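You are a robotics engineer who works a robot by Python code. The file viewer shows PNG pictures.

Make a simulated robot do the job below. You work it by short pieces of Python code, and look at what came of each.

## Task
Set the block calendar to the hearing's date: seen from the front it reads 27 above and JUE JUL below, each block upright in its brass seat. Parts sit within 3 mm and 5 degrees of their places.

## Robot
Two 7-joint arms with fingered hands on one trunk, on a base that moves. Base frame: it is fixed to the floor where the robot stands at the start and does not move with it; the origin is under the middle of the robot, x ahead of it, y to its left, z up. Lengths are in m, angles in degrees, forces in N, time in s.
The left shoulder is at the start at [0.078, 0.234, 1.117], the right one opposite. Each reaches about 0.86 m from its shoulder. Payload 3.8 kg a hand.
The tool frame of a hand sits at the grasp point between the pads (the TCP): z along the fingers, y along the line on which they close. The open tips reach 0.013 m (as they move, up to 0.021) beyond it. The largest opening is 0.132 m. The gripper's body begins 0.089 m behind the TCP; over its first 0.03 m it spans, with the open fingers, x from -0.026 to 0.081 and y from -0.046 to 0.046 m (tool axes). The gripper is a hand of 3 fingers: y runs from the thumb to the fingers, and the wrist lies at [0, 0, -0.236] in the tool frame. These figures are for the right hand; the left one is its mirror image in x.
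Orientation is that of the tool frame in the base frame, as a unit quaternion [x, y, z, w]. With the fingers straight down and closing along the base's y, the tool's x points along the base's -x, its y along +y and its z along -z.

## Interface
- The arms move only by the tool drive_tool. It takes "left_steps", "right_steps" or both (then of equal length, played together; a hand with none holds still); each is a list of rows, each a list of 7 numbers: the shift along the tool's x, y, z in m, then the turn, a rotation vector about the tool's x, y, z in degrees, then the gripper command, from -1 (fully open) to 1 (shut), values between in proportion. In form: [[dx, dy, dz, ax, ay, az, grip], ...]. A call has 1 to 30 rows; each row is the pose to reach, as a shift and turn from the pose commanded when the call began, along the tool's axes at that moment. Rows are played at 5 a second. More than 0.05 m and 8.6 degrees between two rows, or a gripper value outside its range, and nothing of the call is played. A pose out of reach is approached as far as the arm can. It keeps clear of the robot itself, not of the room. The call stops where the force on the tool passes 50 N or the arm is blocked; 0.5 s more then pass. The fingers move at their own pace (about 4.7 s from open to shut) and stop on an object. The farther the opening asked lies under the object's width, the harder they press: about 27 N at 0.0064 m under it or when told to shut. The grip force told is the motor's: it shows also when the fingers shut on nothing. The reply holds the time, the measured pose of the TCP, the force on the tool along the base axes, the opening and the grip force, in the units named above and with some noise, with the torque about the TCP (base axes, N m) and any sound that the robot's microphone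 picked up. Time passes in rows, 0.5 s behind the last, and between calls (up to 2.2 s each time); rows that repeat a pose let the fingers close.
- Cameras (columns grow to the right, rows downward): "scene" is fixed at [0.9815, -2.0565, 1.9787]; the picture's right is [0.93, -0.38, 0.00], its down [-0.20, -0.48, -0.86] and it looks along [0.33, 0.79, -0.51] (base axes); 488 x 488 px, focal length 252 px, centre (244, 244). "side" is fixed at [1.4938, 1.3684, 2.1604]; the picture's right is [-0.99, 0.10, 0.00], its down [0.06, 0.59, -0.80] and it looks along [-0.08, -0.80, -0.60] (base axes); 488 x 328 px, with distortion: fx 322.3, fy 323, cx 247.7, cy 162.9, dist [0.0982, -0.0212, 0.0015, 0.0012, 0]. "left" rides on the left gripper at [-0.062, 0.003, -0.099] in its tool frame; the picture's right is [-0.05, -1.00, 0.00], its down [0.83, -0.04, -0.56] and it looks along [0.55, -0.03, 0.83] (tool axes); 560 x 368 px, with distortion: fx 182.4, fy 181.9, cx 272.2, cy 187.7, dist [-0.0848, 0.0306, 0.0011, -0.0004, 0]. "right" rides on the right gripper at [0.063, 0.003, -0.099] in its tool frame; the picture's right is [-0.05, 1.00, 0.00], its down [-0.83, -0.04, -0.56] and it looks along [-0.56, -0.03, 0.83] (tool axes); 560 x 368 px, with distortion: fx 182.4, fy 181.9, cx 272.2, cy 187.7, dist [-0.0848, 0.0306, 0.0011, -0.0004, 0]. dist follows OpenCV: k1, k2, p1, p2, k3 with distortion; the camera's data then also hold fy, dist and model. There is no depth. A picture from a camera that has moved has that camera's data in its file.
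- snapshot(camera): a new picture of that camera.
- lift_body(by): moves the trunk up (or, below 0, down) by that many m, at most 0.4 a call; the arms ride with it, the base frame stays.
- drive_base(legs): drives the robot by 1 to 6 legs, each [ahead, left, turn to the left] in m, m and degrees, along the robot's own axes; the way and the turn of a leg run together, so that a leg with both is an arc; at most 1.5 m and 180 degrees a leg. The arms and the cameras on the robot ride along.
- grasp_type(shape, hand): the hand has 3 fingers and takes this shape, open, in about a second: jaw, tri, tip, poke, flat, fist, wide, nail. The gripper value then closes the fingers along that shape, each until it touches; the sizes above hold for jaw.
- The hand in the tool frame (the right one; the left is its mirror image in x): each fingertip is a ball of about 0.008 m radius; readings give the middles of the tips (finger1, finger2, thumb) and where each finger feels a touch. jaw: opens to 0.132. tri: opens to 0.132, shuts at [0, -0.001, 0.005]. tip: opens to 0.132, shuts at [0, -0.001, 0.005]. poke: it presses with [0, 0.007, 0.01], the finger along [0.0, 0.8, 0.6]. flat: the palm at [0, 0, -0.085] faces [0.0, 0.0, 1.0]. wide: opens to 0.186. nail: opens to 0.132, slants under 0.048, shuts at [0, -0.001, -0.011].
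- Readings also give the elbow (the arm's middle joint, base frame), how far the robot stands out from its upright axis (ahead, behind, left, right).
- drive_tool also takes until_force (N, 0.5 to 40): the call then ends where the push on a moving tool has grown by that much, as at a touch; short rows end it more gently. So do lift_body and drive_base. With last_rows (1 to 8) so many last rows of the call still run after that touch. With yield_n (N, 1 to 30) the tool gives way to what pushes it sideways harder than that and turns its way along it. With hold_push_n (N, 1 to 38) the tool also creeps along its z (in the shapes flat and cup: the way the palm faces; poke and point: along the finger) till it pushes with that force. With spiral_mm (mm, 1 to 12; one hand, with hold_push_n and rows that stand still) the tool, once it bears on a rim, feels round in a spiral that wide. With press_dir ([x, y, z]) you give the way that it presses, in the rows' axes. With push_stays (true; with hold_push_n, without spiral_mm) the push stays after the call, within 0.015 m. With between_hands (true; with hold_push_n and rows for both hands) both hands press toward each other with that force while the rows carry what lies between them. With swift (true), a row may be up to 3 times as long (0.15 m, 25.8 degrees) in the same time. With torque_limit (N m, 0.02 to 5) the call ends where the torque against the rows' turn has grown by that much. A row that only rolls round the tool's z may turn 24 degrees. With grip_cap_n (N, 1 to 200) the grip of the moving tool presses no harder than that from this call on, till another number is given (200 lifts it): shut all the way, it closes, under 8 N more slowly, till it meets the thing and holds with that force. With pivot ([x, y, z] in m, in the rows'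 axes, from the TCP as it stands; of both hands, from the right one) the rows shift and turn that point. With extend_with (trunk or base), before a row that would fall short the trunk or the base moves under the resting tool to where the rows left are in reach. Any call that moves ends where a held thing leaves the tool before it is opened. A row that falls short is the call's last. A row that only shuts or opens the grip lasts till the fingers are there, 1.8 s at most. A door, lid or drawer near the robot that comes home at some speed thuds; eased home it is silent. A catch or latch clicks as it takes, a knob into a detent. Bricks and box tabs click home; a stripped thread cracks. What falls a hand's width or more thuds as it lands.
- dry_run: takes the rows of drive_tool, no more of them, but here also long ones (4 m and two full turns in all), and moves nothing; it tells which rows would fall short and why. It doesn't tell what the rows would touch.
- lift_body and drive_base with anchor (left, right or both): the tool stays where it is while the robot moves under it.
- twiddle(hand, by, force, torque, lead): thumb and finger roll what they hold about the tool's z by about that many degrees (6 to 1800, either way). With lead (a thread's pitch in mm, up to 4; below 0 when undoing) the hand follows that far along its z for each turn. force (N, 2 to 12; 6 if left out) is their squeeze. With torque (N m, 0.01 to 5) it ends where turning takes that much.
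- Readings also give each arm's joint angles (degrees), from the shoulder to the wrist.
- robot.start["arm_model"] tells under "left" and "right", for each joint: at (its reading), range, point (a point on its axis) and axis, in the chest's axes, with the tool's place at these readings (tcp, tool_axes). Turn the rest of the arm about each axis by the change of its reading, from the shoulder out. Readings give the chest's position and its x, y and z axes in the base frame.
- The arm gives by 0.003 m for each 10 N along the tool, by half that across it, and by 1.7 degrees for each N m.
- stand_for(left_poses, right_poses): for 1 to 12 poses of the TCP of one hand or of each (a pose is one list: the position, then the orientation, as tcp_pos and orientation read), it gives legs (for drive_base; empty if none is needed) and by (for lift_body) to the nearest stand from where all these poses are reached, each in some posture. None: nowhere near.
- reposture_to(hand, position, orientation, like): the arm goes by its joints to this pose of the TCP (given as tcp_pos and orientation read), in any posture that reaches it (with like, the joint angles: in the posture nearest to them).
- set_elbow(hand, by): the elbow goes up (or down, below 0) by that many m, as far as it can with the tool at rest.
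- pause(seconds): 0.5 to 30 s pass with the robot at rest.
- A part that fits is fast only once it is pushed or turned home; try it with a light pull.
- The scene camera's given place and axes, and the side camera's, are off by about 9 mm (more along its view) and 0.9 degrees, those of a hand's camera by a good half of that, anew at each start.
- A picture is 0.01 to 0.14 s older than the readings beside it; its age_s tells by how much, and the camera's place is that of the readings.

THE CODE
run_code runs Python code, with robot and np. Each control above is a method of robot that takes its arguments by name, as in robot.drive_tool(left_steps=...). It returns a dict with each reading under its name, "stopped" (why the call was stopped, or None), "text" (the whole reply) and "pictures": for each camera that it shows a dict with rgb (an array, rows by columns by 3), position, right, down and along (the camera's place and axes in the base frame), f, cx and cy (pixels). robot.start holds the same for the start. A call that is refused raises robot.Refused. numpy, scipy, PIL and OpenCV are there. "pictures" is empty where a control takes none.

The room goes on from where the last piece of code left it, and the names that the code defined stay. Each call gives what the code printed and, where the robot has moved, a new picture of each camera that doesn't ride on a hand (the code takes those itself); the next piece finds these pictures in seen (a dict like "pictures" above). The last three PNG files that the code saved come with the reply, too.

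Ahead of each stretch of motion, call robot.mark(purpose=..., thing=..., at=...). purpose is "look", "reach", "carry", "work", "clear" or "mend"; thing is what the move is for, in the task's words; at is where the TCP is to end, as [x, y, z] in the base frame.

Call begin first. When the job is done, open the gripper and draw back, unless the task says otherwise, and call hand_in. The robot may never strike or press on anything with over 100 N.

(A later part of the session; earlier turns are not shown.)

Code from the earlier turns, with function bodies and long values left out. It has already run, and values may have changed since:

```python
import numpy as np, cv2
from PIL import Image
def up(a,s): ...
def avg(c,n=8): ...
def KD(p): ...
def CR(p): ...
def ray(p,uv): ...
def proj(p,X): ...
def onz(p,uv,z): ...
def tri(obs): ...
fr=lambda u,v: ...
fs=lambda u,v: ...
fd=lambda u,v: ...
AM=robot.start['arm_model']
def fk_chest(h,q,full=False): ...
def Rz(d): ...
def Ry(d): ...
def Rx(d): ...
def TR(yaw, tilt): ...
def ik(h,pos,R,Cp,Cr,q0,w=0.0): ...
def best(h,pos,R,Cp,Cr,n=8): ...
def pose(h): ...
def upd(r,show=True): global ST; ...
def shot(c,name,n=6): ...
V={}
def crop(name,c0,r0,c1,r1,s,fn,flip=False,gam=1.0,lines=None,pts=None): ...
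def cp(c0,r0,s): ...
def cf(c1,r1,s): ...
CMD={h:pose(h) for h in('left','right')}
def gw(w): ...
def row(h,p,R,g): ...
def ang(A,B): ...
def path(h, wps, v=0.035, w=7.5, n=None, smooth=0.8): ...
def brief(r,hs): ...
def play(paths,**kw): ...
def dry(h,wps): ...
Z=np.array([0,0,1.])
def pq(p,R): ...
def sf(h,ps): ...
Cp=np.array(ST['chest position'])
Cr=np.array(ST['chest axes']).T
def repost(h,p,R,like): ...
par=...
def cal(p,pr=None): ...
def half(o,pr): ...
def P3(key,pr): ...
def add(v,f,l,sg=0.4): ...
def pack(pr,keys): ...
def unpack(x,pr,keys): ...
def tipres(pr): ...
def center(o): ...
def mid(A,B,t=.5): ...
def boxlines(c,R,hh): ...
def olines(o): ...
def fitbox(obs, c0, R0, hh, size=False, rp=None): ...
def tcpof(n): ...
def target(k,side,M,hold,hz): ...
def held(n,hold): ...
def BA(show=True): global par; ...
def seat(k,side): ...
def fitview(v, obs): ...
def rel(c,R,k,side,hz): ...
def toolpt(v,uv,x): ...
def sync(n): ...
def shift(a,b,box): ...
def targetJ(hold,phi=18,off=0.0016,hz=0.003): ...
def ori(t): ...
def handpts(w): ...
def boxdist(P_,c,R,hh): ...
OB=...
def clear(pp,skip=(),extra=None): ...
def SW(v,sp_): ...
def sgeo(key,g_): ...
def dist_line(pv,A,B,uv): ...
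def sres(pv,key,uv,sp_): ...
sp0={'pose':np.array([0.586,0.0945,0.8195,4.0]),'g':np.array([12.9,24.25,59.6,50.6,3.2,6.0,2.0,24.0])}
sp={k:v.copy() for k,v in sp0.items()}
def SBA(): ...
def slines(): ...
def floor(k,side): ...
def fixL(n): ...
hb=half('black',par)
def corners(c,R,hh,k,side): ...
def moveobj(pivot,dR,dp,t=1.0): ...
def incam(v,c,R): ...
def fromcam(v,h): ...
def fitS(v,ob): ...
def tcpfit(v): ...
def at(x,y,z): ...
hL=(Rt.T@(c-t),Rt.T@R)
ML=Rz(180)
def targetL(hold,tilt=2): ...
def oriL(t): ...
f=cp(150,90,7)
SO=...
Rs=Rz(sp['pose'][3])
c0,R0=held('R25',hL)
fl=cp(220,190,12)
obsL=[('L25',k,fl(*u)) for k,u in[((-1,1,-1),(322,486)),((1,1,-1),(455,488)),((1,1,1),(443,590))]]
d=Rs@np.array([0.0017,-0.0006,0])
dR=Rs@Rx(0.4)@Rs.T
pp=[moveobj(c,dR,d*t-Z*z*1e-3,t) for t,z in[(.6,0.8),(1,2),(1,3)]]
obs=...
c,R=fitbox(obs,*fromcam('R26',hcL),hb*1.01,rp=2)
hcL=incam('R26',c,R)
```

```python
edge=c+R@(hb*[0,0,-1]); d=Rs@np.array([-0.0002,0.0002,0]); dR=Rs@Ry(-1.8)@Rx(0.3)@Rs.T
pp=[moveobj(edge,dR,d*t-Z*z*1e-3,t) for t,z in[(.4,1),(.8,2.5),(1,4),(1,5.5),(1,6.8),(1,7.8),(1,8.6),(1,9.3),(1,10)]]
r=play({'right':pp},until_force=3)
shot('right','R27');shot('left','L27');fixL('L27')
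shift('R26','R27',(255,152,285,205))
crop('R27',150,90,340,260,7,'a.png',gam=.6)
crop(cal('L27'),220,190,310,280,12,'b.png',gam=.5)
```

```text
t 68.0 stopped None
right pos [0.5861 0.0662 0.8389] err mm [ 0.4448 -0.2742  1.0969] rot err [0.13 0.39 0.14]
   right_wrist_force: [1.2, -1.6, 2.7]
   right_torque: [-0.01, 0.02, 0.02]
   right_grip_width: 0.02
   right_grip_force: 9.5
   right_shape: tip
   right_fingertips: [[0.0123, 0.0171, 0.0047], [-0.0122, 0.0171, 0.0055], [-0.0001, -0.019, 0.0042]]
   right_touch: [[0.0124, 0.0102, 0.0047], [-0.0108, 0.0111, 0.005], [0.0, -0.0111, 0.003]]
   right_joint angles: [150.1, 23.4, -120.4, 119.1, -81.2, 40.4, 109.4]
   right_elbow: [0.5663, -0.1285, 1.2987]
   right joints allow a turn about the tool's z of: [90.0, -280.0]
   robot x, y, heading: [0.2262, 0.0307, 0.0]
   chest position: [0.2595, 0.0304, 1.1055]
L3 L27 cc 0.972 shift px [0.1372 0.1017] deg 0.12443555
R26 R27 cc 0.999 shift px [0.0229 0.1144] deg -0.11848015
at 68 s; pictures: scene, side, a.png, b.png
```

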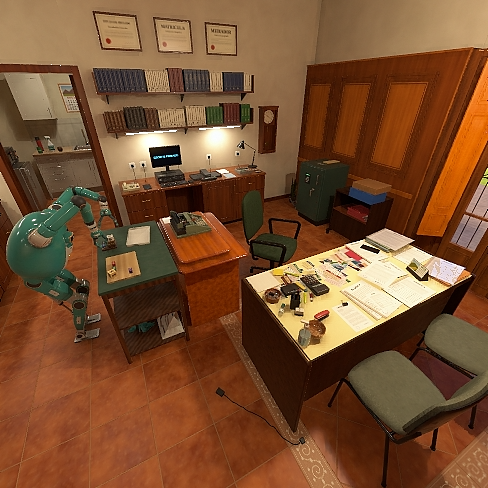

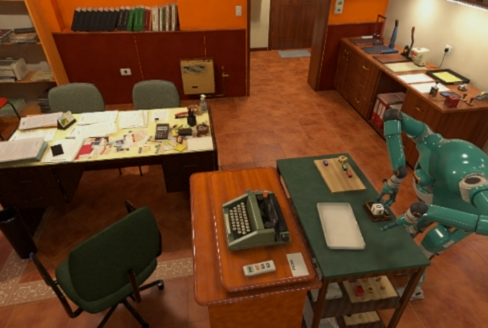

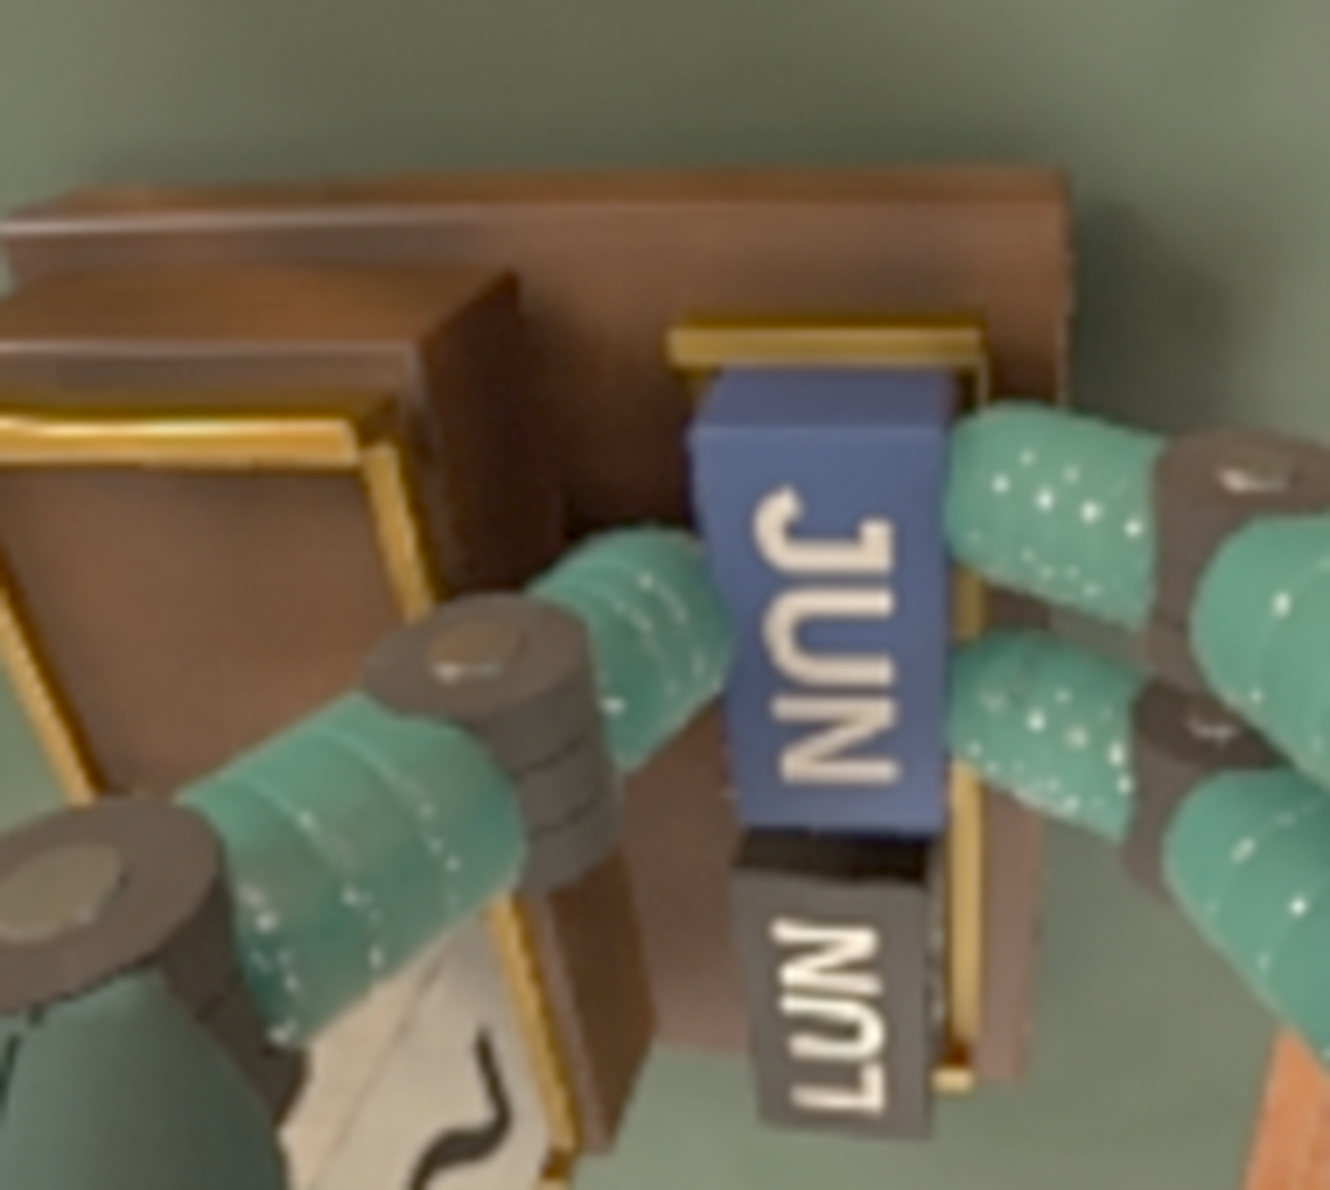

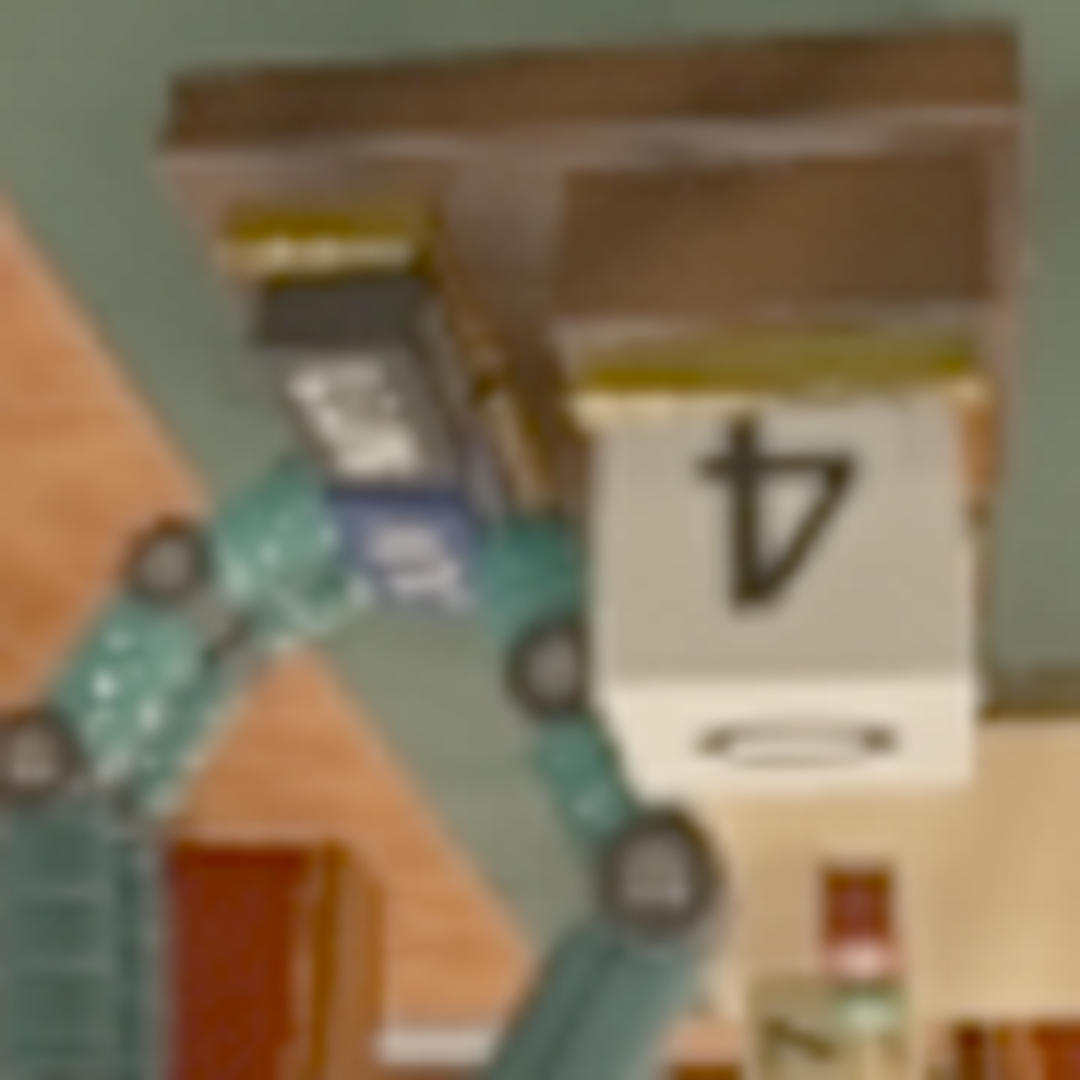

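```python
fitS('R27',[(k,f(*u)) for k,u in[(('end','lo',1,-1),(670,347)),(('end','lo',-1,-1),(981,345))]*2+[(('end','lo',-1,1),(973,1080)),(('fb','lo',-1),(966,800)),(('fb','lo',-1),(961,1020)),(('side','up',-1),(10,440)),(('end','up',-1,-1),(353,442))]])
c,R=fromcam('R27',hcL);corners(c,R,hb*1.01,'lo',-1)
dz=(c+R@(hb*[-1,0,-1])-floor('lo',-1))[2]
if dz<0.0018:
    p0,R0=CMD['right']
    robot.mark(purpose='clear',thing='blue month block (JUL)',at=[float(x) for x in p0+np.array([-0.006,0,0.04])])
    r=play({'right':[(p0+0.0007*Z,R0,gw(.018)),(p0+0.0007*Z,R0,gw(.0255))]})
    shot('right','R28');shot('left','L28');fixL('L28')
    crop('R28',150,90,340,260,7,'a.png',gam=.6)
    crop(cal('L28'),220,190,310,280,12,'b.png',gam=.5)
```

```text
R27 [-0.2323  1.3808  1.4191  0.0015 -0.0236  0.0251] res px [-0.  -0.4 -0.   0.4 -0.  -0.4 -0.   0.4 -0.3 -0.3 -0.1  0.3 -0.   0.1  0.2]
    (1, 1, -1) [ 9.7  20.84  2.01]
    (1, -1, -1) [  9.63 -22.47   1.74]
    (-1, 1, -1) [-11.66  20.88   0.79]
    (-1, -1, -1) [-11.73 -22.42   0.52]
    turn [-3.27  0.36 -0.1 ] (pitch,roll,yaw)
t 68.9 stopped None
right pos [0.5848 0.0671 0.84  ] err mm [-0.8552  0.6258  1.4969] rot err [0.13 0.39 0.14]
   right_wrist_force: [0.3, -0.6, 0.4]
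   right_torque: [0.01, -0.02, 0.0]
   right_grip_width: 0.0227
   right_grip_force: 0.0
   right_shape: tip
   right_fingertips: [[0.0124, 0.019, 0.0052], [-0.0121, 0.019, 0.0057], [-0.0005, -0.0199, 0.0042]]
   right_joint angles: [150.0, 23.3, -120.3, 118.8, -81.0, 40.5, 109.1]
   right_elbow: [0.5661, -0.1265, 1.3]
   right joints allow a turn about the tool's z of: [90.0, -280.0]
   robot x, y, heading: [0.2262, 0.0308, 0.0]
   chest position: [0.2595, 0.0305, 1.1055]
L3 L28 cc 0.946 shift px [0.3955 0.068 ] deg 0.29020795
at 69 s; pictures: scene, side, a.png, b.png
```

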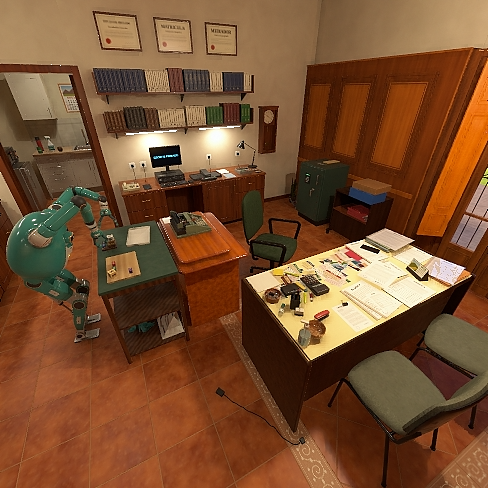

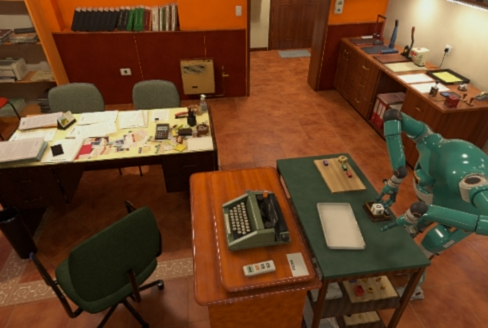

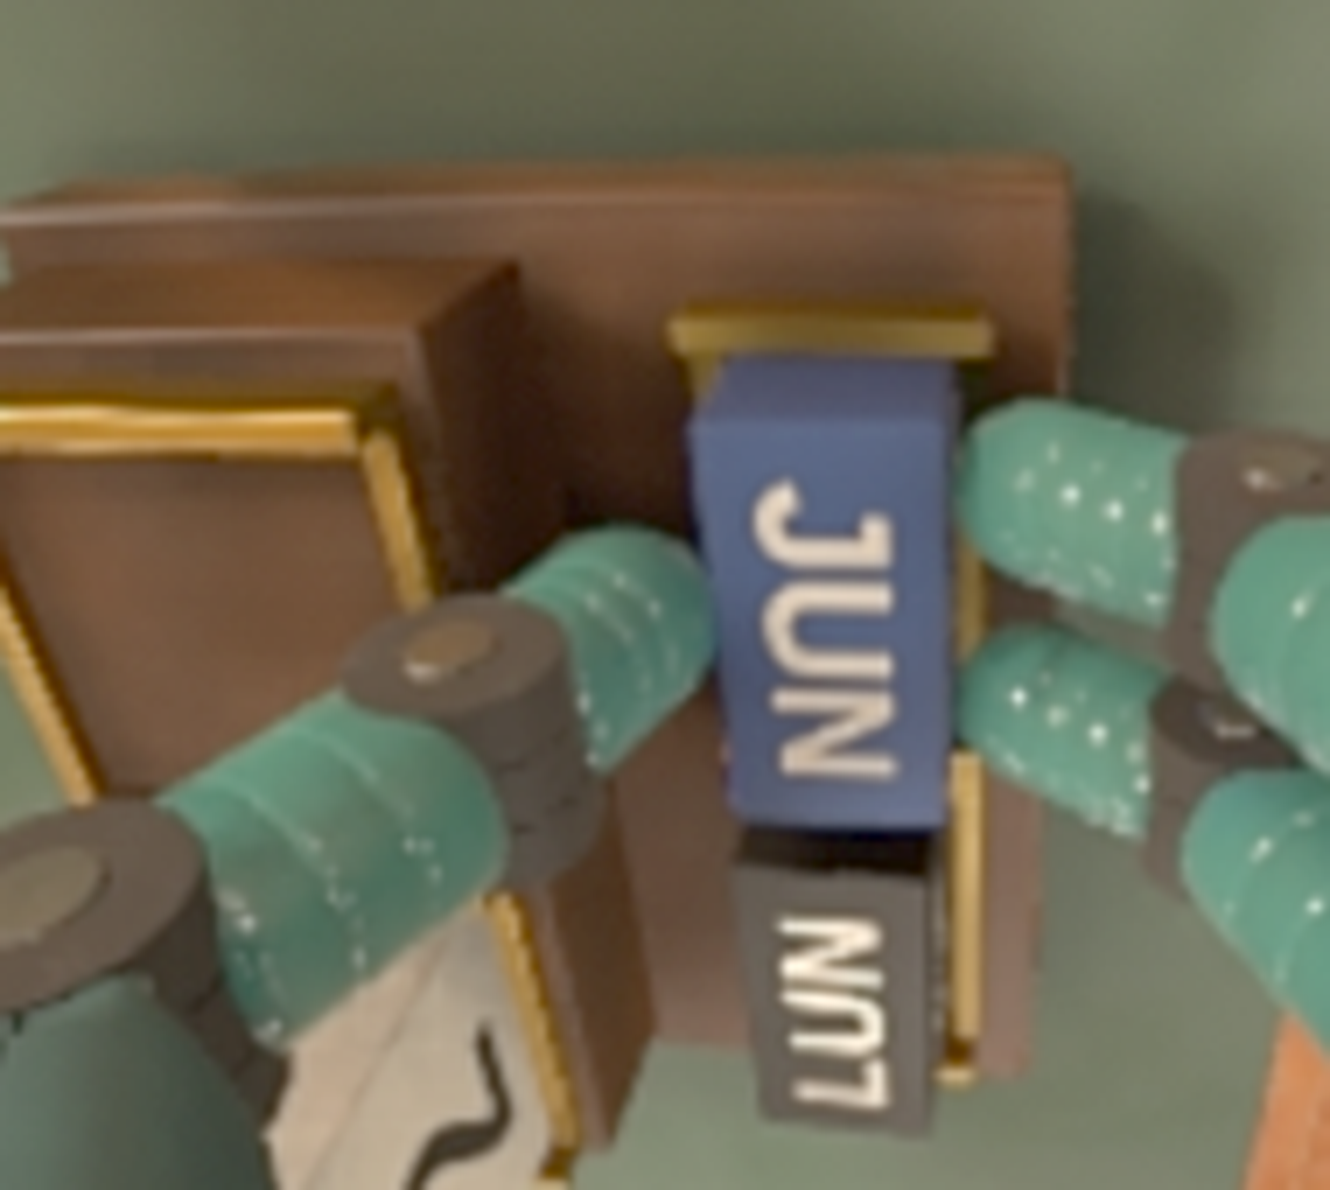

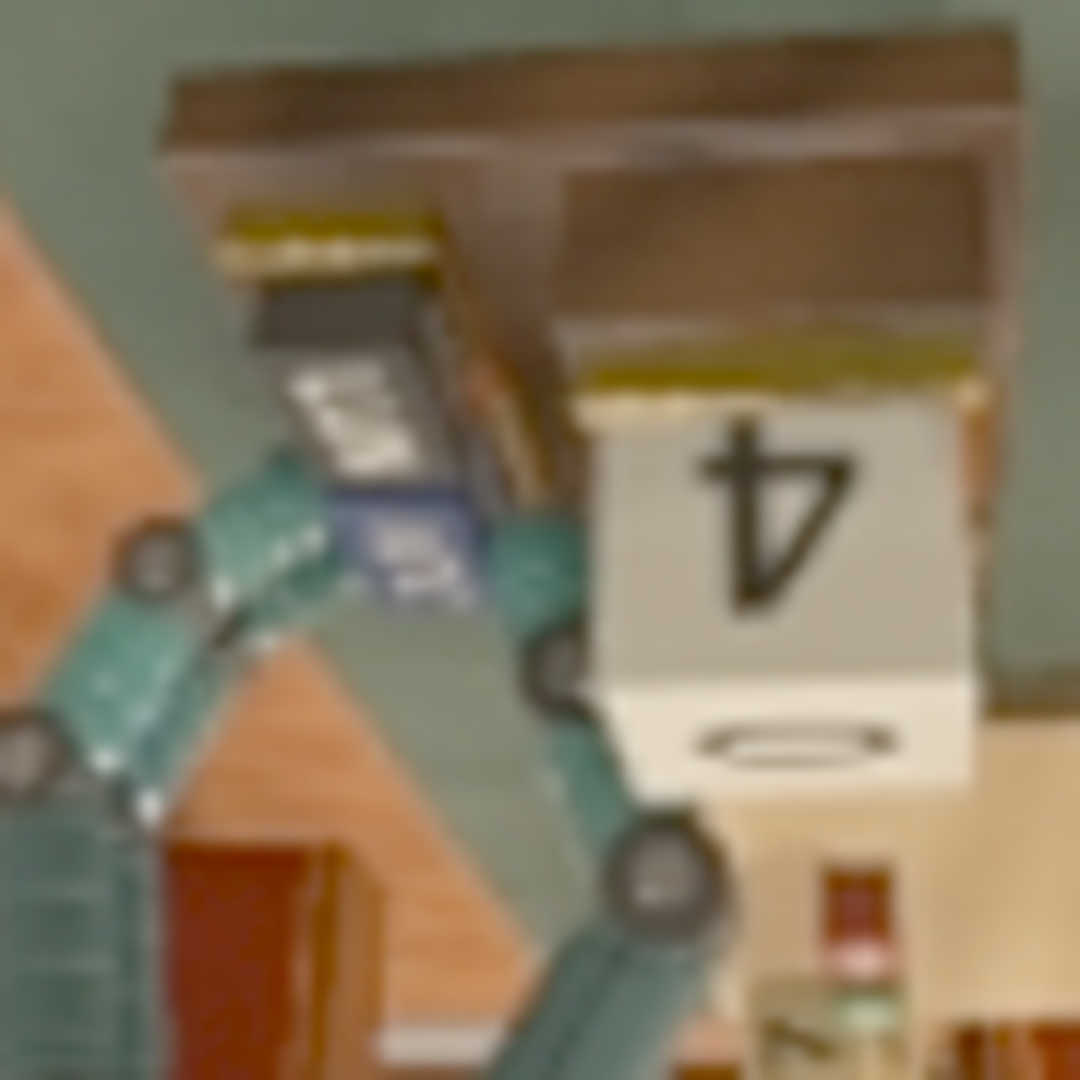

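```python
OB.pop('blue'); OB['JUL']=(floor('lo',-1)+Z*0.0106,Rs,hb)
sync('R28'); p0,R0=CMD['right']
cB=center('B'); yB=par['B'][2]; sB=floor('up',-1)+Z*0.0217; ys=sp['pose'][3]
for th_ in(52,57,62):
    RB=TR(yB,-th_); gB=cB-0.011*RB[:,2]; RBp=TR(90+ys,90-th_); pB=sB-0.011*RBp[:,2]
    print('o2',th_)
    r=dry('right',[(p0+0.05*Z,R0),(np.array([0.68,-0.17,0.92]),mid(R0,RB,.4)),(gB-0.05*RB[:,2]+0.04*Z,RB),(gB,RB),(gB+0.06*Z,RB),(np.array([0.70,-0.15,0.92]),mid(RB,RBp,.55)),(pB+0.04*Z,RBp),(pB,RBp)])
    r=dry('right',[(p0+0.07*Z,R0),(pB+0.04*Z,RBp),(pB,RBp)])
    for m,q in best('right',gB,RB,Cp,Cr,10)[:5]: print('      ',round(m),q.round(),'elbow',Cp+Cr@fk_chest('right',q,True)[2][3])
```

```text
o2 52
every row is in reach
right fingertips at the last pose, as now bent (base frame): [[0.629, 0.065, 0.876], [0.628, 0.084, 0.861], [0.667, 0.078, 0.869]]
every row is in reach
right fingertips at the last pose, as now bent (base frame): [[0.629, 0.065, 0.876], [0.628, 0.084, 0.861], [0.667, 0.078, 0.869]]
       22 [-12.  60.  31. 122. -96.  46.  68.] elbow [ 0.1931 -0.4986  0.9707]
       22 [-10.  57.  31. 122. -97.  50.  67.] elbow [ 0.1939 -0.4911  0.9547]
       22 [  -3.   47.   35.  122. -102.   62.   65.] elbow [ 0.2034 -0.4617  0.9043]
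       21 [  11.   30.   44.  123. -110.   85.   58.] elbow [ 0.2535 -0.3873  0.8254]
       16 [  21.   20.   52.  124. -117.   99.   52.] elbow [ 0.3012 -0.3374  0.7981]
o2 57
right hand would fall short: row 6 (row 6: joint 2 at its end (1 is at the shoulder); short by 0.117 m and 30.0 degrees; another posture of the arm reaches the last pose; with extend_with the robot looks for a place from which the rows are in reach)
right fingertips at the last pose, as now bent (base frame): [[0.629, 0.064, 0.875], [0.628, 0.084, 0.862], [0.667, 0.077, 0.87]]
every row is in reach
right fingertips at the last pose, as now bent (base frame): [[0.629, 0.064, 0.875], [0.628, 0.084, 0.862], [0.667, 0.077, 0.87]]
       23 [-19.  64.  28. 121. -88.  32.  61.] elbow [ 0.1833 -0.5079  1.0021]
       23 [-15.  58.  30. 121. -91.  39.  61.] elbow [ 0.1805 -0.4945  0.9702]
       23 [-10.  52.  32. 121. -95.  47.  61.] elbow [ 0.1819 -0.477   0.9365]
       22 [ -5.  45.  34. 122. -98.  56.  60.] elbow [ 0.1893 -0.4537  0.9002]
       22 [  -1.   40.   37.  122. -101.   63.   58.] elbow [ 0.1999 -0.4322  0.8726]
o2 62
right hand would fall short: row 7, 8 (row 7: joint 2 at its end (1 is at the shoulder); short by 0.203 m and 43.0 degrees; another posture of the arm reaches the last pose; with extend_with the robot looks for a place from which the rows are in reach)
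right fingertips at the last pose, as now bent (base frame): [[0.629, 0.063, 0.875], [0.628, 0.084, 0.863], [0.667, 0.077, 0.87]]
every row is in reach
right fingertips at the last pose, as now bent (base frame): [[0.629, 0.063, 0.875], [0.628, 0.084, 0.863], [0.667, 0.077, 0.87]]
       25 [-30.  77.  24. 119. -49.  11.  28.] elbow [ 0.2    -0.5271  1.0745]
       25 [-27.  73.  24. 119. -63.  15.  40.] elbow [ 0.1904 -0.5222  1.0527]
       25 [-25.  70.  24. 119. -69.  18.  44.] elbow [ 0.1855 -0.5185  1.0396]
       23 [ -0.  34.  39. 121. -98.  63.  52.] elbow [ 0.1966 -0.4081  0.8525]
       23 [   2.   31.   41.  121. -100.   67.   51.] elbow [ 0.2049 -0.3958  0.8406]
at 69 s; pictures: scene, side
```

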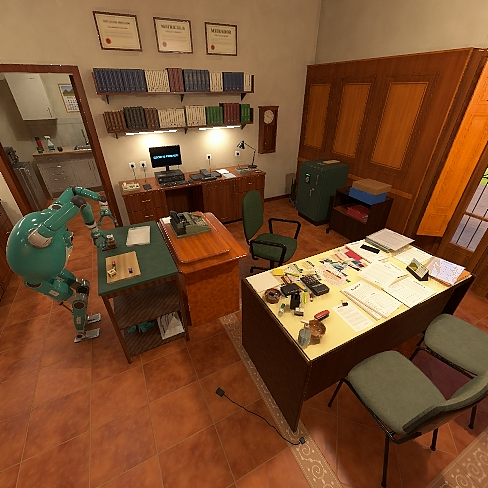

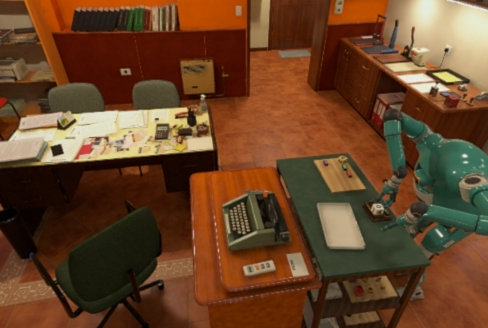

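```python
thB=52
RB=TR(yB,-thB); gB=cB-0.011*RB[:,2]
p1=p0+np.array([-0.04,-0.012,0.032]); R1=mid(R0,RB,0.08)
robot.mark(purpose='clear',thing='blue month block (JUL)',at=[float(x) for x in p1])
pp=[(p0+0.003*Z,R0,gw(.029)),(p0+0.009*Z,R0,gw(.034)),(p0+np.array([-0.002,0,0.018]),R0,gw(.04)),(p0+np.array([-0.014,-0.003,0.027]),mid(R0,R1,.3),gw(.046)),(p0+np.array([-0.031,-0.008,0.031]),mid(R0,R1,.75),gw(.052)),(p1,R1,gw(.058))]
print(clear(pp))
r=play({'right':pp})
shot('right','R29');shot('left','L29');fixL('L29')
def rectify(v,c,ex,ey,w,h,s=10):
    u,vv=np.meshgrid((np.arange(w*s)/s-w/2)*1e-3,(h/2-np.arange(h*s)/s)*1e-3)
    uv=proj(cal(v),c+u.reshape(-1,1)*ex+vv.reshape(-1,1)*ey).reshape(h*s,w*s,2).astype(np.float32)
    return cv2.remap((255*(V[v]['rgb']/255.)**.6).astype(np.uint8),uv[...,0],uv[...,1],cv2.INTER_CUBIC)
Image.fromarray(rectify('R29',SW([-10.6,0,10.6],sp),-Rs[:,1],Z,120,50)).save('c.png')
crop('R29',110,80,300,250,6,'a.png',gam=.6)
crop(cal('L29'),220,190,310,280,12,'b.png',gam=.5)
```

```text
{'A': (np.float64(20.8), 0), 'step': (np.float64(0.9), 1), 'low': (np.float64(6.2), 0), 'board': (np.float64(152.6), 0), 'purple': (np.float64(403.9), 0), 'red': (np.float64(238.2), 0), 'green': (np.float64(305.3), 0), 'B': (np.float64(358.9), 0), 'JUE': (np.float64(15.2), 0), 'JUL': (np.float64(1.4), 0)}
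t 70.6 stopped None
right pos [0.5467 0.0542 0.8698] err mm [ 2.0376 -0.375  -1.8981] rot err [-0.04 -0.29  0.06]
   right_wrist_force: [0.5, 0.2, 0.3]
   right_torque: [0.03, 0.03, 0.03]
   right_grip_width: 0.0569
   right_grip_force: 0.0
   right_shape: tip
   right_fingertips: [[0.0115, 0.0354, 0.0046], [-0.0119, 0.0373, 0.0046], [0.0003, -0.0368, 0.0042]]
   right_joint angles: [151.8, 29.6, -113.8, 130.7, -89.8, 44.7, 126.9]
   right_elbow: [0.5612, -0.16, 1.3177]
   right joints allow a turn about the tool's z of: [40.0, -300.0]
   robot x, y, heading: [0.2262, 0.0307, 0.0]
   chest position: [0.2593, 0.0308, 1.1042]
L3 L29 cc 0.973 shift px [0.2363 0.0483] deg 0.18250474
at 71 s; pictures: scene, side, c.png, a.png, b.png
```

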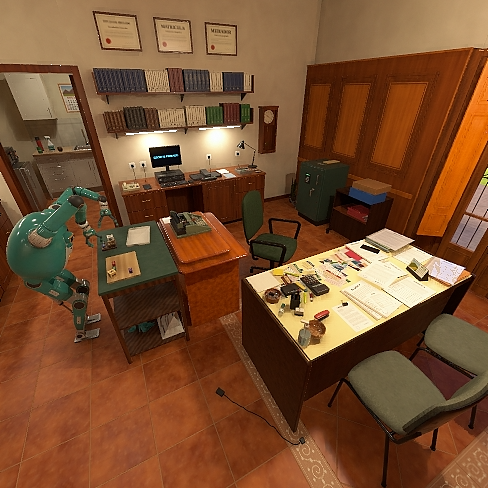

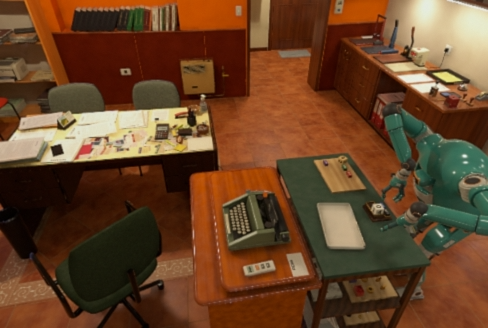

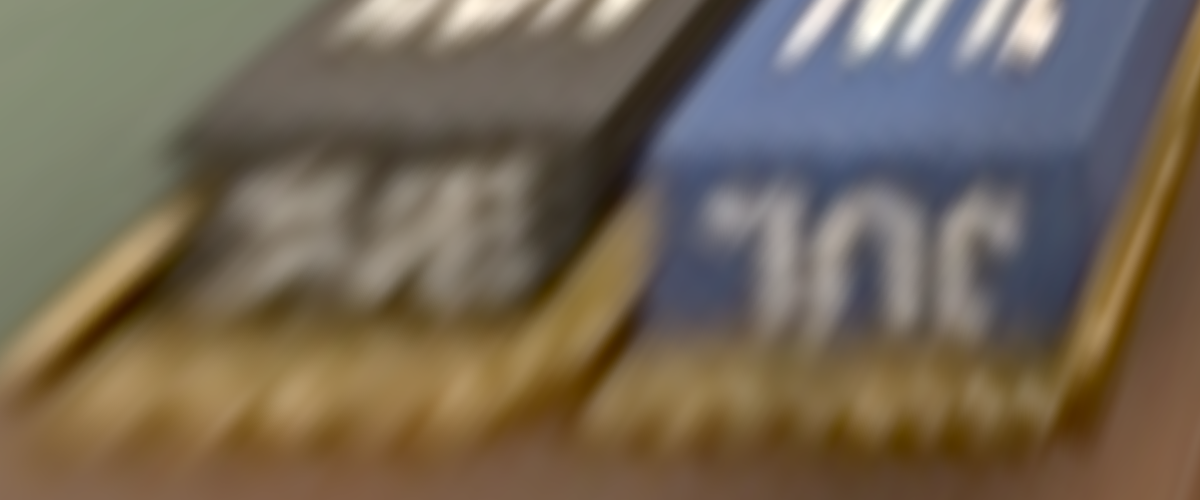

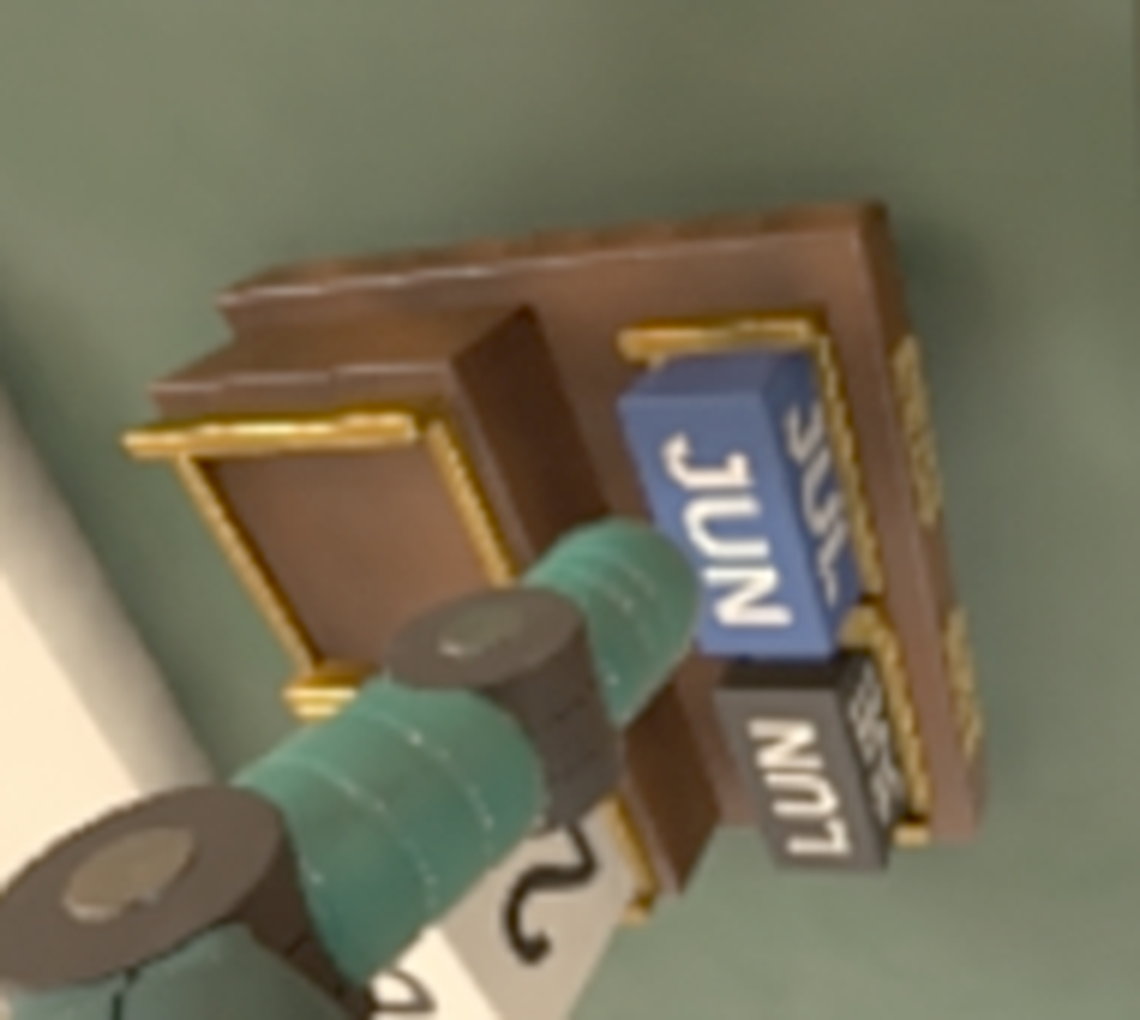

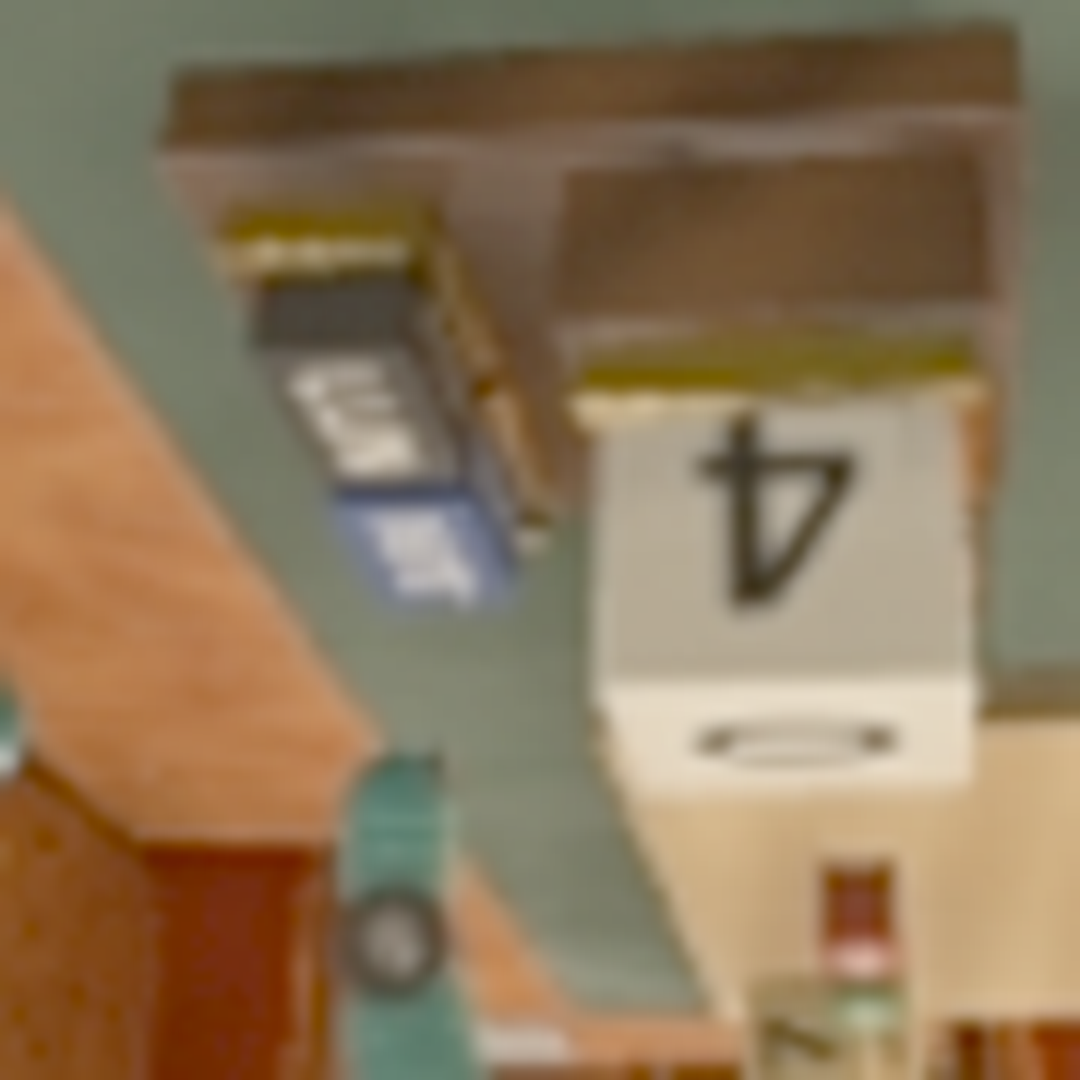

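```python
sync('R29'); p0,R0=CMD['right']
topB=cB+Z*0.0215; cS=topB+Z*0.0215
def HR(yaw,tilt,lean=0): return TR(yaw,tilt)@Rx(lean)
print(HR(ys+90,0,7)[:,2])
def ikline(seq,q,w=0.003):
    out=[]
    for p,R in seq:
        q,e=ik('right',p,R,Cp,Cr,q,w); out.append((q,e))
    return out
rg=np.array(AM['right']['range'])
for yaw in(50,64,80,94):
    for tl in(-78,-70,70,78):
        R_=HR(yaw,tl); o=[x for x in best('right',cS-0.01*R_[:,2],R_,Cp,Cr,12) if x[1][5]>0]
        print(yaw,tl,[(round(m),q.round().astype(int).tolist()) for m,q in o[:2]])
pk=floor('lo',-1)+Z*0.0205
for yaw in(55,70,85):
  for t1,t2 in[(12,12),(16,16)]:
    seq=[(pk+0.025*Z,HR(ys+90,t1,7)),(pk,HR(ys+90,t1,7)),(pk+0.04*Z,HR(ys+90,t1,7)),(np.array([0.64,-0.15,0.91]),HR((yaw+94)/2,-30))]
    R_=HR(yaw,t1-90); seq+=[(cS-0.01*R_[:,2]+0.02*Z,R_)]
    for tl in np.linspace(t1-90,90-t2,6): R_=HR(yaw,tl); seq.append((cS-0.01*R_[:,2],R_))
    seq+=[(seq[-1][0]+0.025*Z,R_),(np.array([0.63,-0.15,0.91]),HR((yaw+94)/2,25)),(pk+0.04*Z,HR(ys+90,-t2,9)),(pk,HR(ys+90,-t2,9))]
    print(yaw,t1,t2,robot.dry_run(right_steps=[row('right',x[0],x[1],0) for x in seq])['text'].split('\n')[0])
```

```text
[ 0.1216  0.0087 -0.9925]
50 -78 [(48, [-18, 84, 12, 96, 3, 50, -27]), (47, [-12, 71, 19, 97, -21, 52, -9])]
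50 -70 [(44, [-12, 70, 25, 100, -36, 51, 6]), (43, [-8, 64, 28, 101, -45, 56, 12])]
50 70 [(10, [113, -13, 120, 74, 23, 83, 17]), (9, [122, -6, 138, 74, 8, 80, 28])]
50 78 [(8, [91, -15, 85, 69, 40, 97, 5]), (5, [76, -10, 53, 68, 60, 110, -6])]
64 -78 [(45, [2, 76, 7, 83, -19, 70, -13]), (31, [11, 55, 28, 83, -49, 84, 8])]
64 -70 [(38, [6, 64, 24, 87, -47, 77, 9]), (36, [7, 62, 26, 88, -50, 79, 10])]
64 70 [(9, [64, -12, 35, 88, 75, 106, -21]), (8, [64, -11, 33, 88, 76, 107, -21])]
64 78 [(9, [64, -14, 37, 83, 68, 103, -16]), (6, [60, -8, 27, 83, 75, 109, -18])]
80 -78 [(19, [23, 69, 5, 66, -35, 96, -7]), (18, [24, 67, 7, 66, -37, 97, -6])]
80 -70 [(26, [21, 77, -1, 71, -33, 89, -8]), (22, [22, 70, 9, 71, -42, 93, -3])]
80 70 [(11, [52, -12, 19, 102, 85, 101, -31]), (11, [51, -8, 16, 102, 88, 104, -32])]
80 78 [(13, [48, -8, 13, 98, 83, 102, -27]), (12, [48, -7, 13, 98, 83, 103, -27])]
94 -78 [(8, [53, 80, -51, 50, -13, 107, -28]), (6, [46, 74, -28, 49, -26, 109, -21])]
94 -70 [(14, [48, 82, -39, 57, -23, 101, -23]), (9, [40, 74, -14, 57, -38, 106, -14])]
94 70 [(15, [41, -8, 9, 115, 96, 98, -39]), (14, [42, -9, 10, 115, 95, 96, -39])]
94 78 [(15, [38, -8, 6, 111, 90, 94, -33]), (14, [38, -9, 7, 111, 90, 92, -33])]
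55 12 12 every row is in reach
55 16 16 every row is in reach
70 12 12 every row is in reach
70 16 16 every row is in reach
85 12 12 every row is in reach
85 16 16 every row is in reach
at 71 s; pictures: scene, side
```

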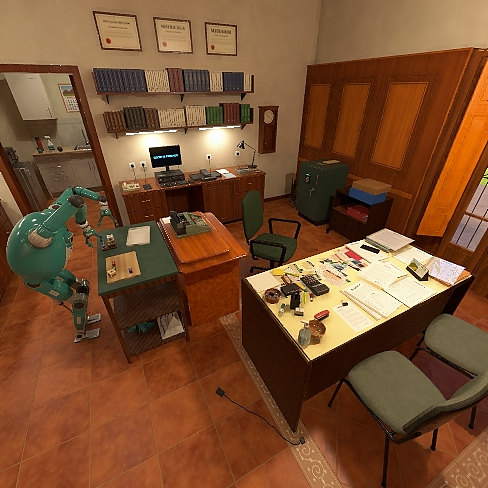

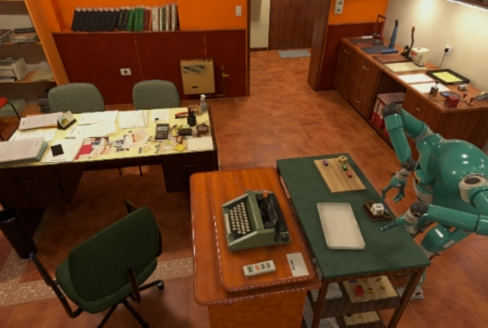

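```python
f=cp(150,90,7)
for uv,z in[((418,346),24.5),((517,270),0),((655,1035),0)]: print(Rs.T@(onz(cal('R27'),f(*uv),sp['pose'][2]+z*1e-3)-sp['pose'][:3])*1000)
OB['step']=(SW([60,0,12.25],sp),Rs,np.array([0.029,0.056,0.01225])); OB['uprim']=(SW([60,0,14],sp),Rs,np.array([0.0257,0.052,0.014]))
OB['low']=(SW([0,0,0],sp),Rs,np.array([0.0146,0.052,0.0035]))
def seatgrasp(tilt,lean,hth=19.0):
    R_=HR(ys+90,tilt,lean); t_=R_@np.array([0,-0.0175,0.004]); m=R_@np.array([0,-0.0003,0.0046])
    p=floor('lo',-1)-m*[1,1,0]+Z*(hth*1e-3-t_[2]); return p,R_
for ln in(6,7,8):
    p,R_=seatgrasp(12,ln); print(ln,p,[(Rs.T@(p+R_@t-floor('lo',-1))*1000).round(1) for t in([.012,.0173,.005],[-.012,.0173,.005],[0,-.0175,.004])])
    print([{k:float(v[0]) for k,v in clear([(p,R_,gw(w))]).items() if k in('A','step','uprim','low','JUE')} for w in(.02,.027)])
```

```text
[ 30.8218 -56.0137  24.5   ]
[ 31.9847 -55.4534   0.    ]
[32.6647 56.7577  0.    ]
6 [0.586  0.0689 0.839 ] [array([-17.5, -12.2,  17. ]), array([-17.5,  11.3,  12. ]), array([17. ,  0.5, 19. ])]
[{'A': 7.1, 'step': 1.3, 'low': 0.1, 'JUE': 11.9, 'uprim': 2.7}, {'A': 7.1, 'step': -1.9, 'low': 1.7, 'JUE': 13.5, 'uprim': -0.1}]
7 [0.5859 0.0689 0.8387] [array([-17.4, -12.3,  16.4]), array([-17.4,  11.2,  11.4]), array([17. ,  0.6, 19. ])]
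[{'A': 7.0, 'step': 1.6, 'low': -0.4, 'JUE': 12.0, 'uprim': 3.1}, {'A': 7.0, 'step': -1.7, 'low': 1.2, 'JUE': 13.5, 'uprim': 0.2}]
8 [0.5858 0.0689 0.8384] [array([-17.4, -12.3,  15.8]), array([-17.4,  11.1,  10.8]), array([16.9,  0.6, 19. ])]
[{'A': 6.9, 'step': 1.8, 'low': -1.0, 'JUE': 12.0, 'uprim': 3.5}, {'A': 6.9, 'step': -1.5, 'low': 0.7, 'JUE': 13.5, 'uprim': 0.5}]
at 71 s; pictures: none, as the robot has not moved
```

```python
OB['step']=(SW([60,0,12.25],sp),Rs,np.array([0.0282,0.056,0.01225]))
g1,Rg1=seatgrasp(11,7,19.2)
robot.mark(purpose='mend',thing='blue month block (JUL): take it out to turn it the right way up',at=[float(x) for x in g1])
pp=path('right',[(g1+np.array([-0.006,0,0.027]),Rg1,gw(.034)),(g1+np.array([-0.0008,0,0.011]),Rg1,gw(.027))],v=0.018,w=5,smooth=0.4)
print(clear(pp))
r=play({'right':pp})
shot('right','R30');shot('left','L30');fixL('L30')
crop('R30',150,90,340,260,7,'a.png',gam=.6)
crop(cal('L30'),220,190,310,280,12,'b.png',gam=.5)
```

```text
{'A': (np.float64(11.8), 6), 'step': (np.float64(3.6), 6), 'low': (np.float64(11.3), 6), 'board': (np.float64(157.3), 6), 'purple': (np.float64(420.4), 0), 'red': (np.float64(253.5), 0), 'green': (np.float64(314.8), 0), 'B': (np.float64(364.8), 0), 'JUE': (np.float64(13.8), 6), 'JUL': (np.float64(2.8), 6), 'uprim': (np.float64(4.8), 6)}
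t 72.5 stopped None
right pos [0.583  0.0679 0.8521] err mm [-2.124  -0.9     2.1587] rot err [-0.1   0.32  0.28]
   right_wrist_force: [-0.7, -0.4, 0.0]
   right_torque: [-0.01, 0.03, 0.02]
   right_grip_width: 0.0277
   right_grip_force: 0.1
   right_shape: tip
   right_fingertips: [[0.0123, 0.022, 0.0046], [-0.0131, 0.0219, 0.0044], [0.0003, -0.0216, 0.0042]]
   right_joint angles: [146.1, 20.5, -112.4, 110.6, -71.5, 58.9, 101.1]
   right_elbow: [0.5722, -0.1156, 1.2781]
   right joints allow a turn about the tool's z of: [100.0, -270.0]
   robot x, y, heading: [0.2262, 0.0307, 0.0]
   chest position: [0.2592, 0.0308, 1.1043]
L3 L30 cc 0.963 shift px [0.3399 0.0578] deg 0.17819402
at 72 s; pictures: scene, side, a.png, b.png
```

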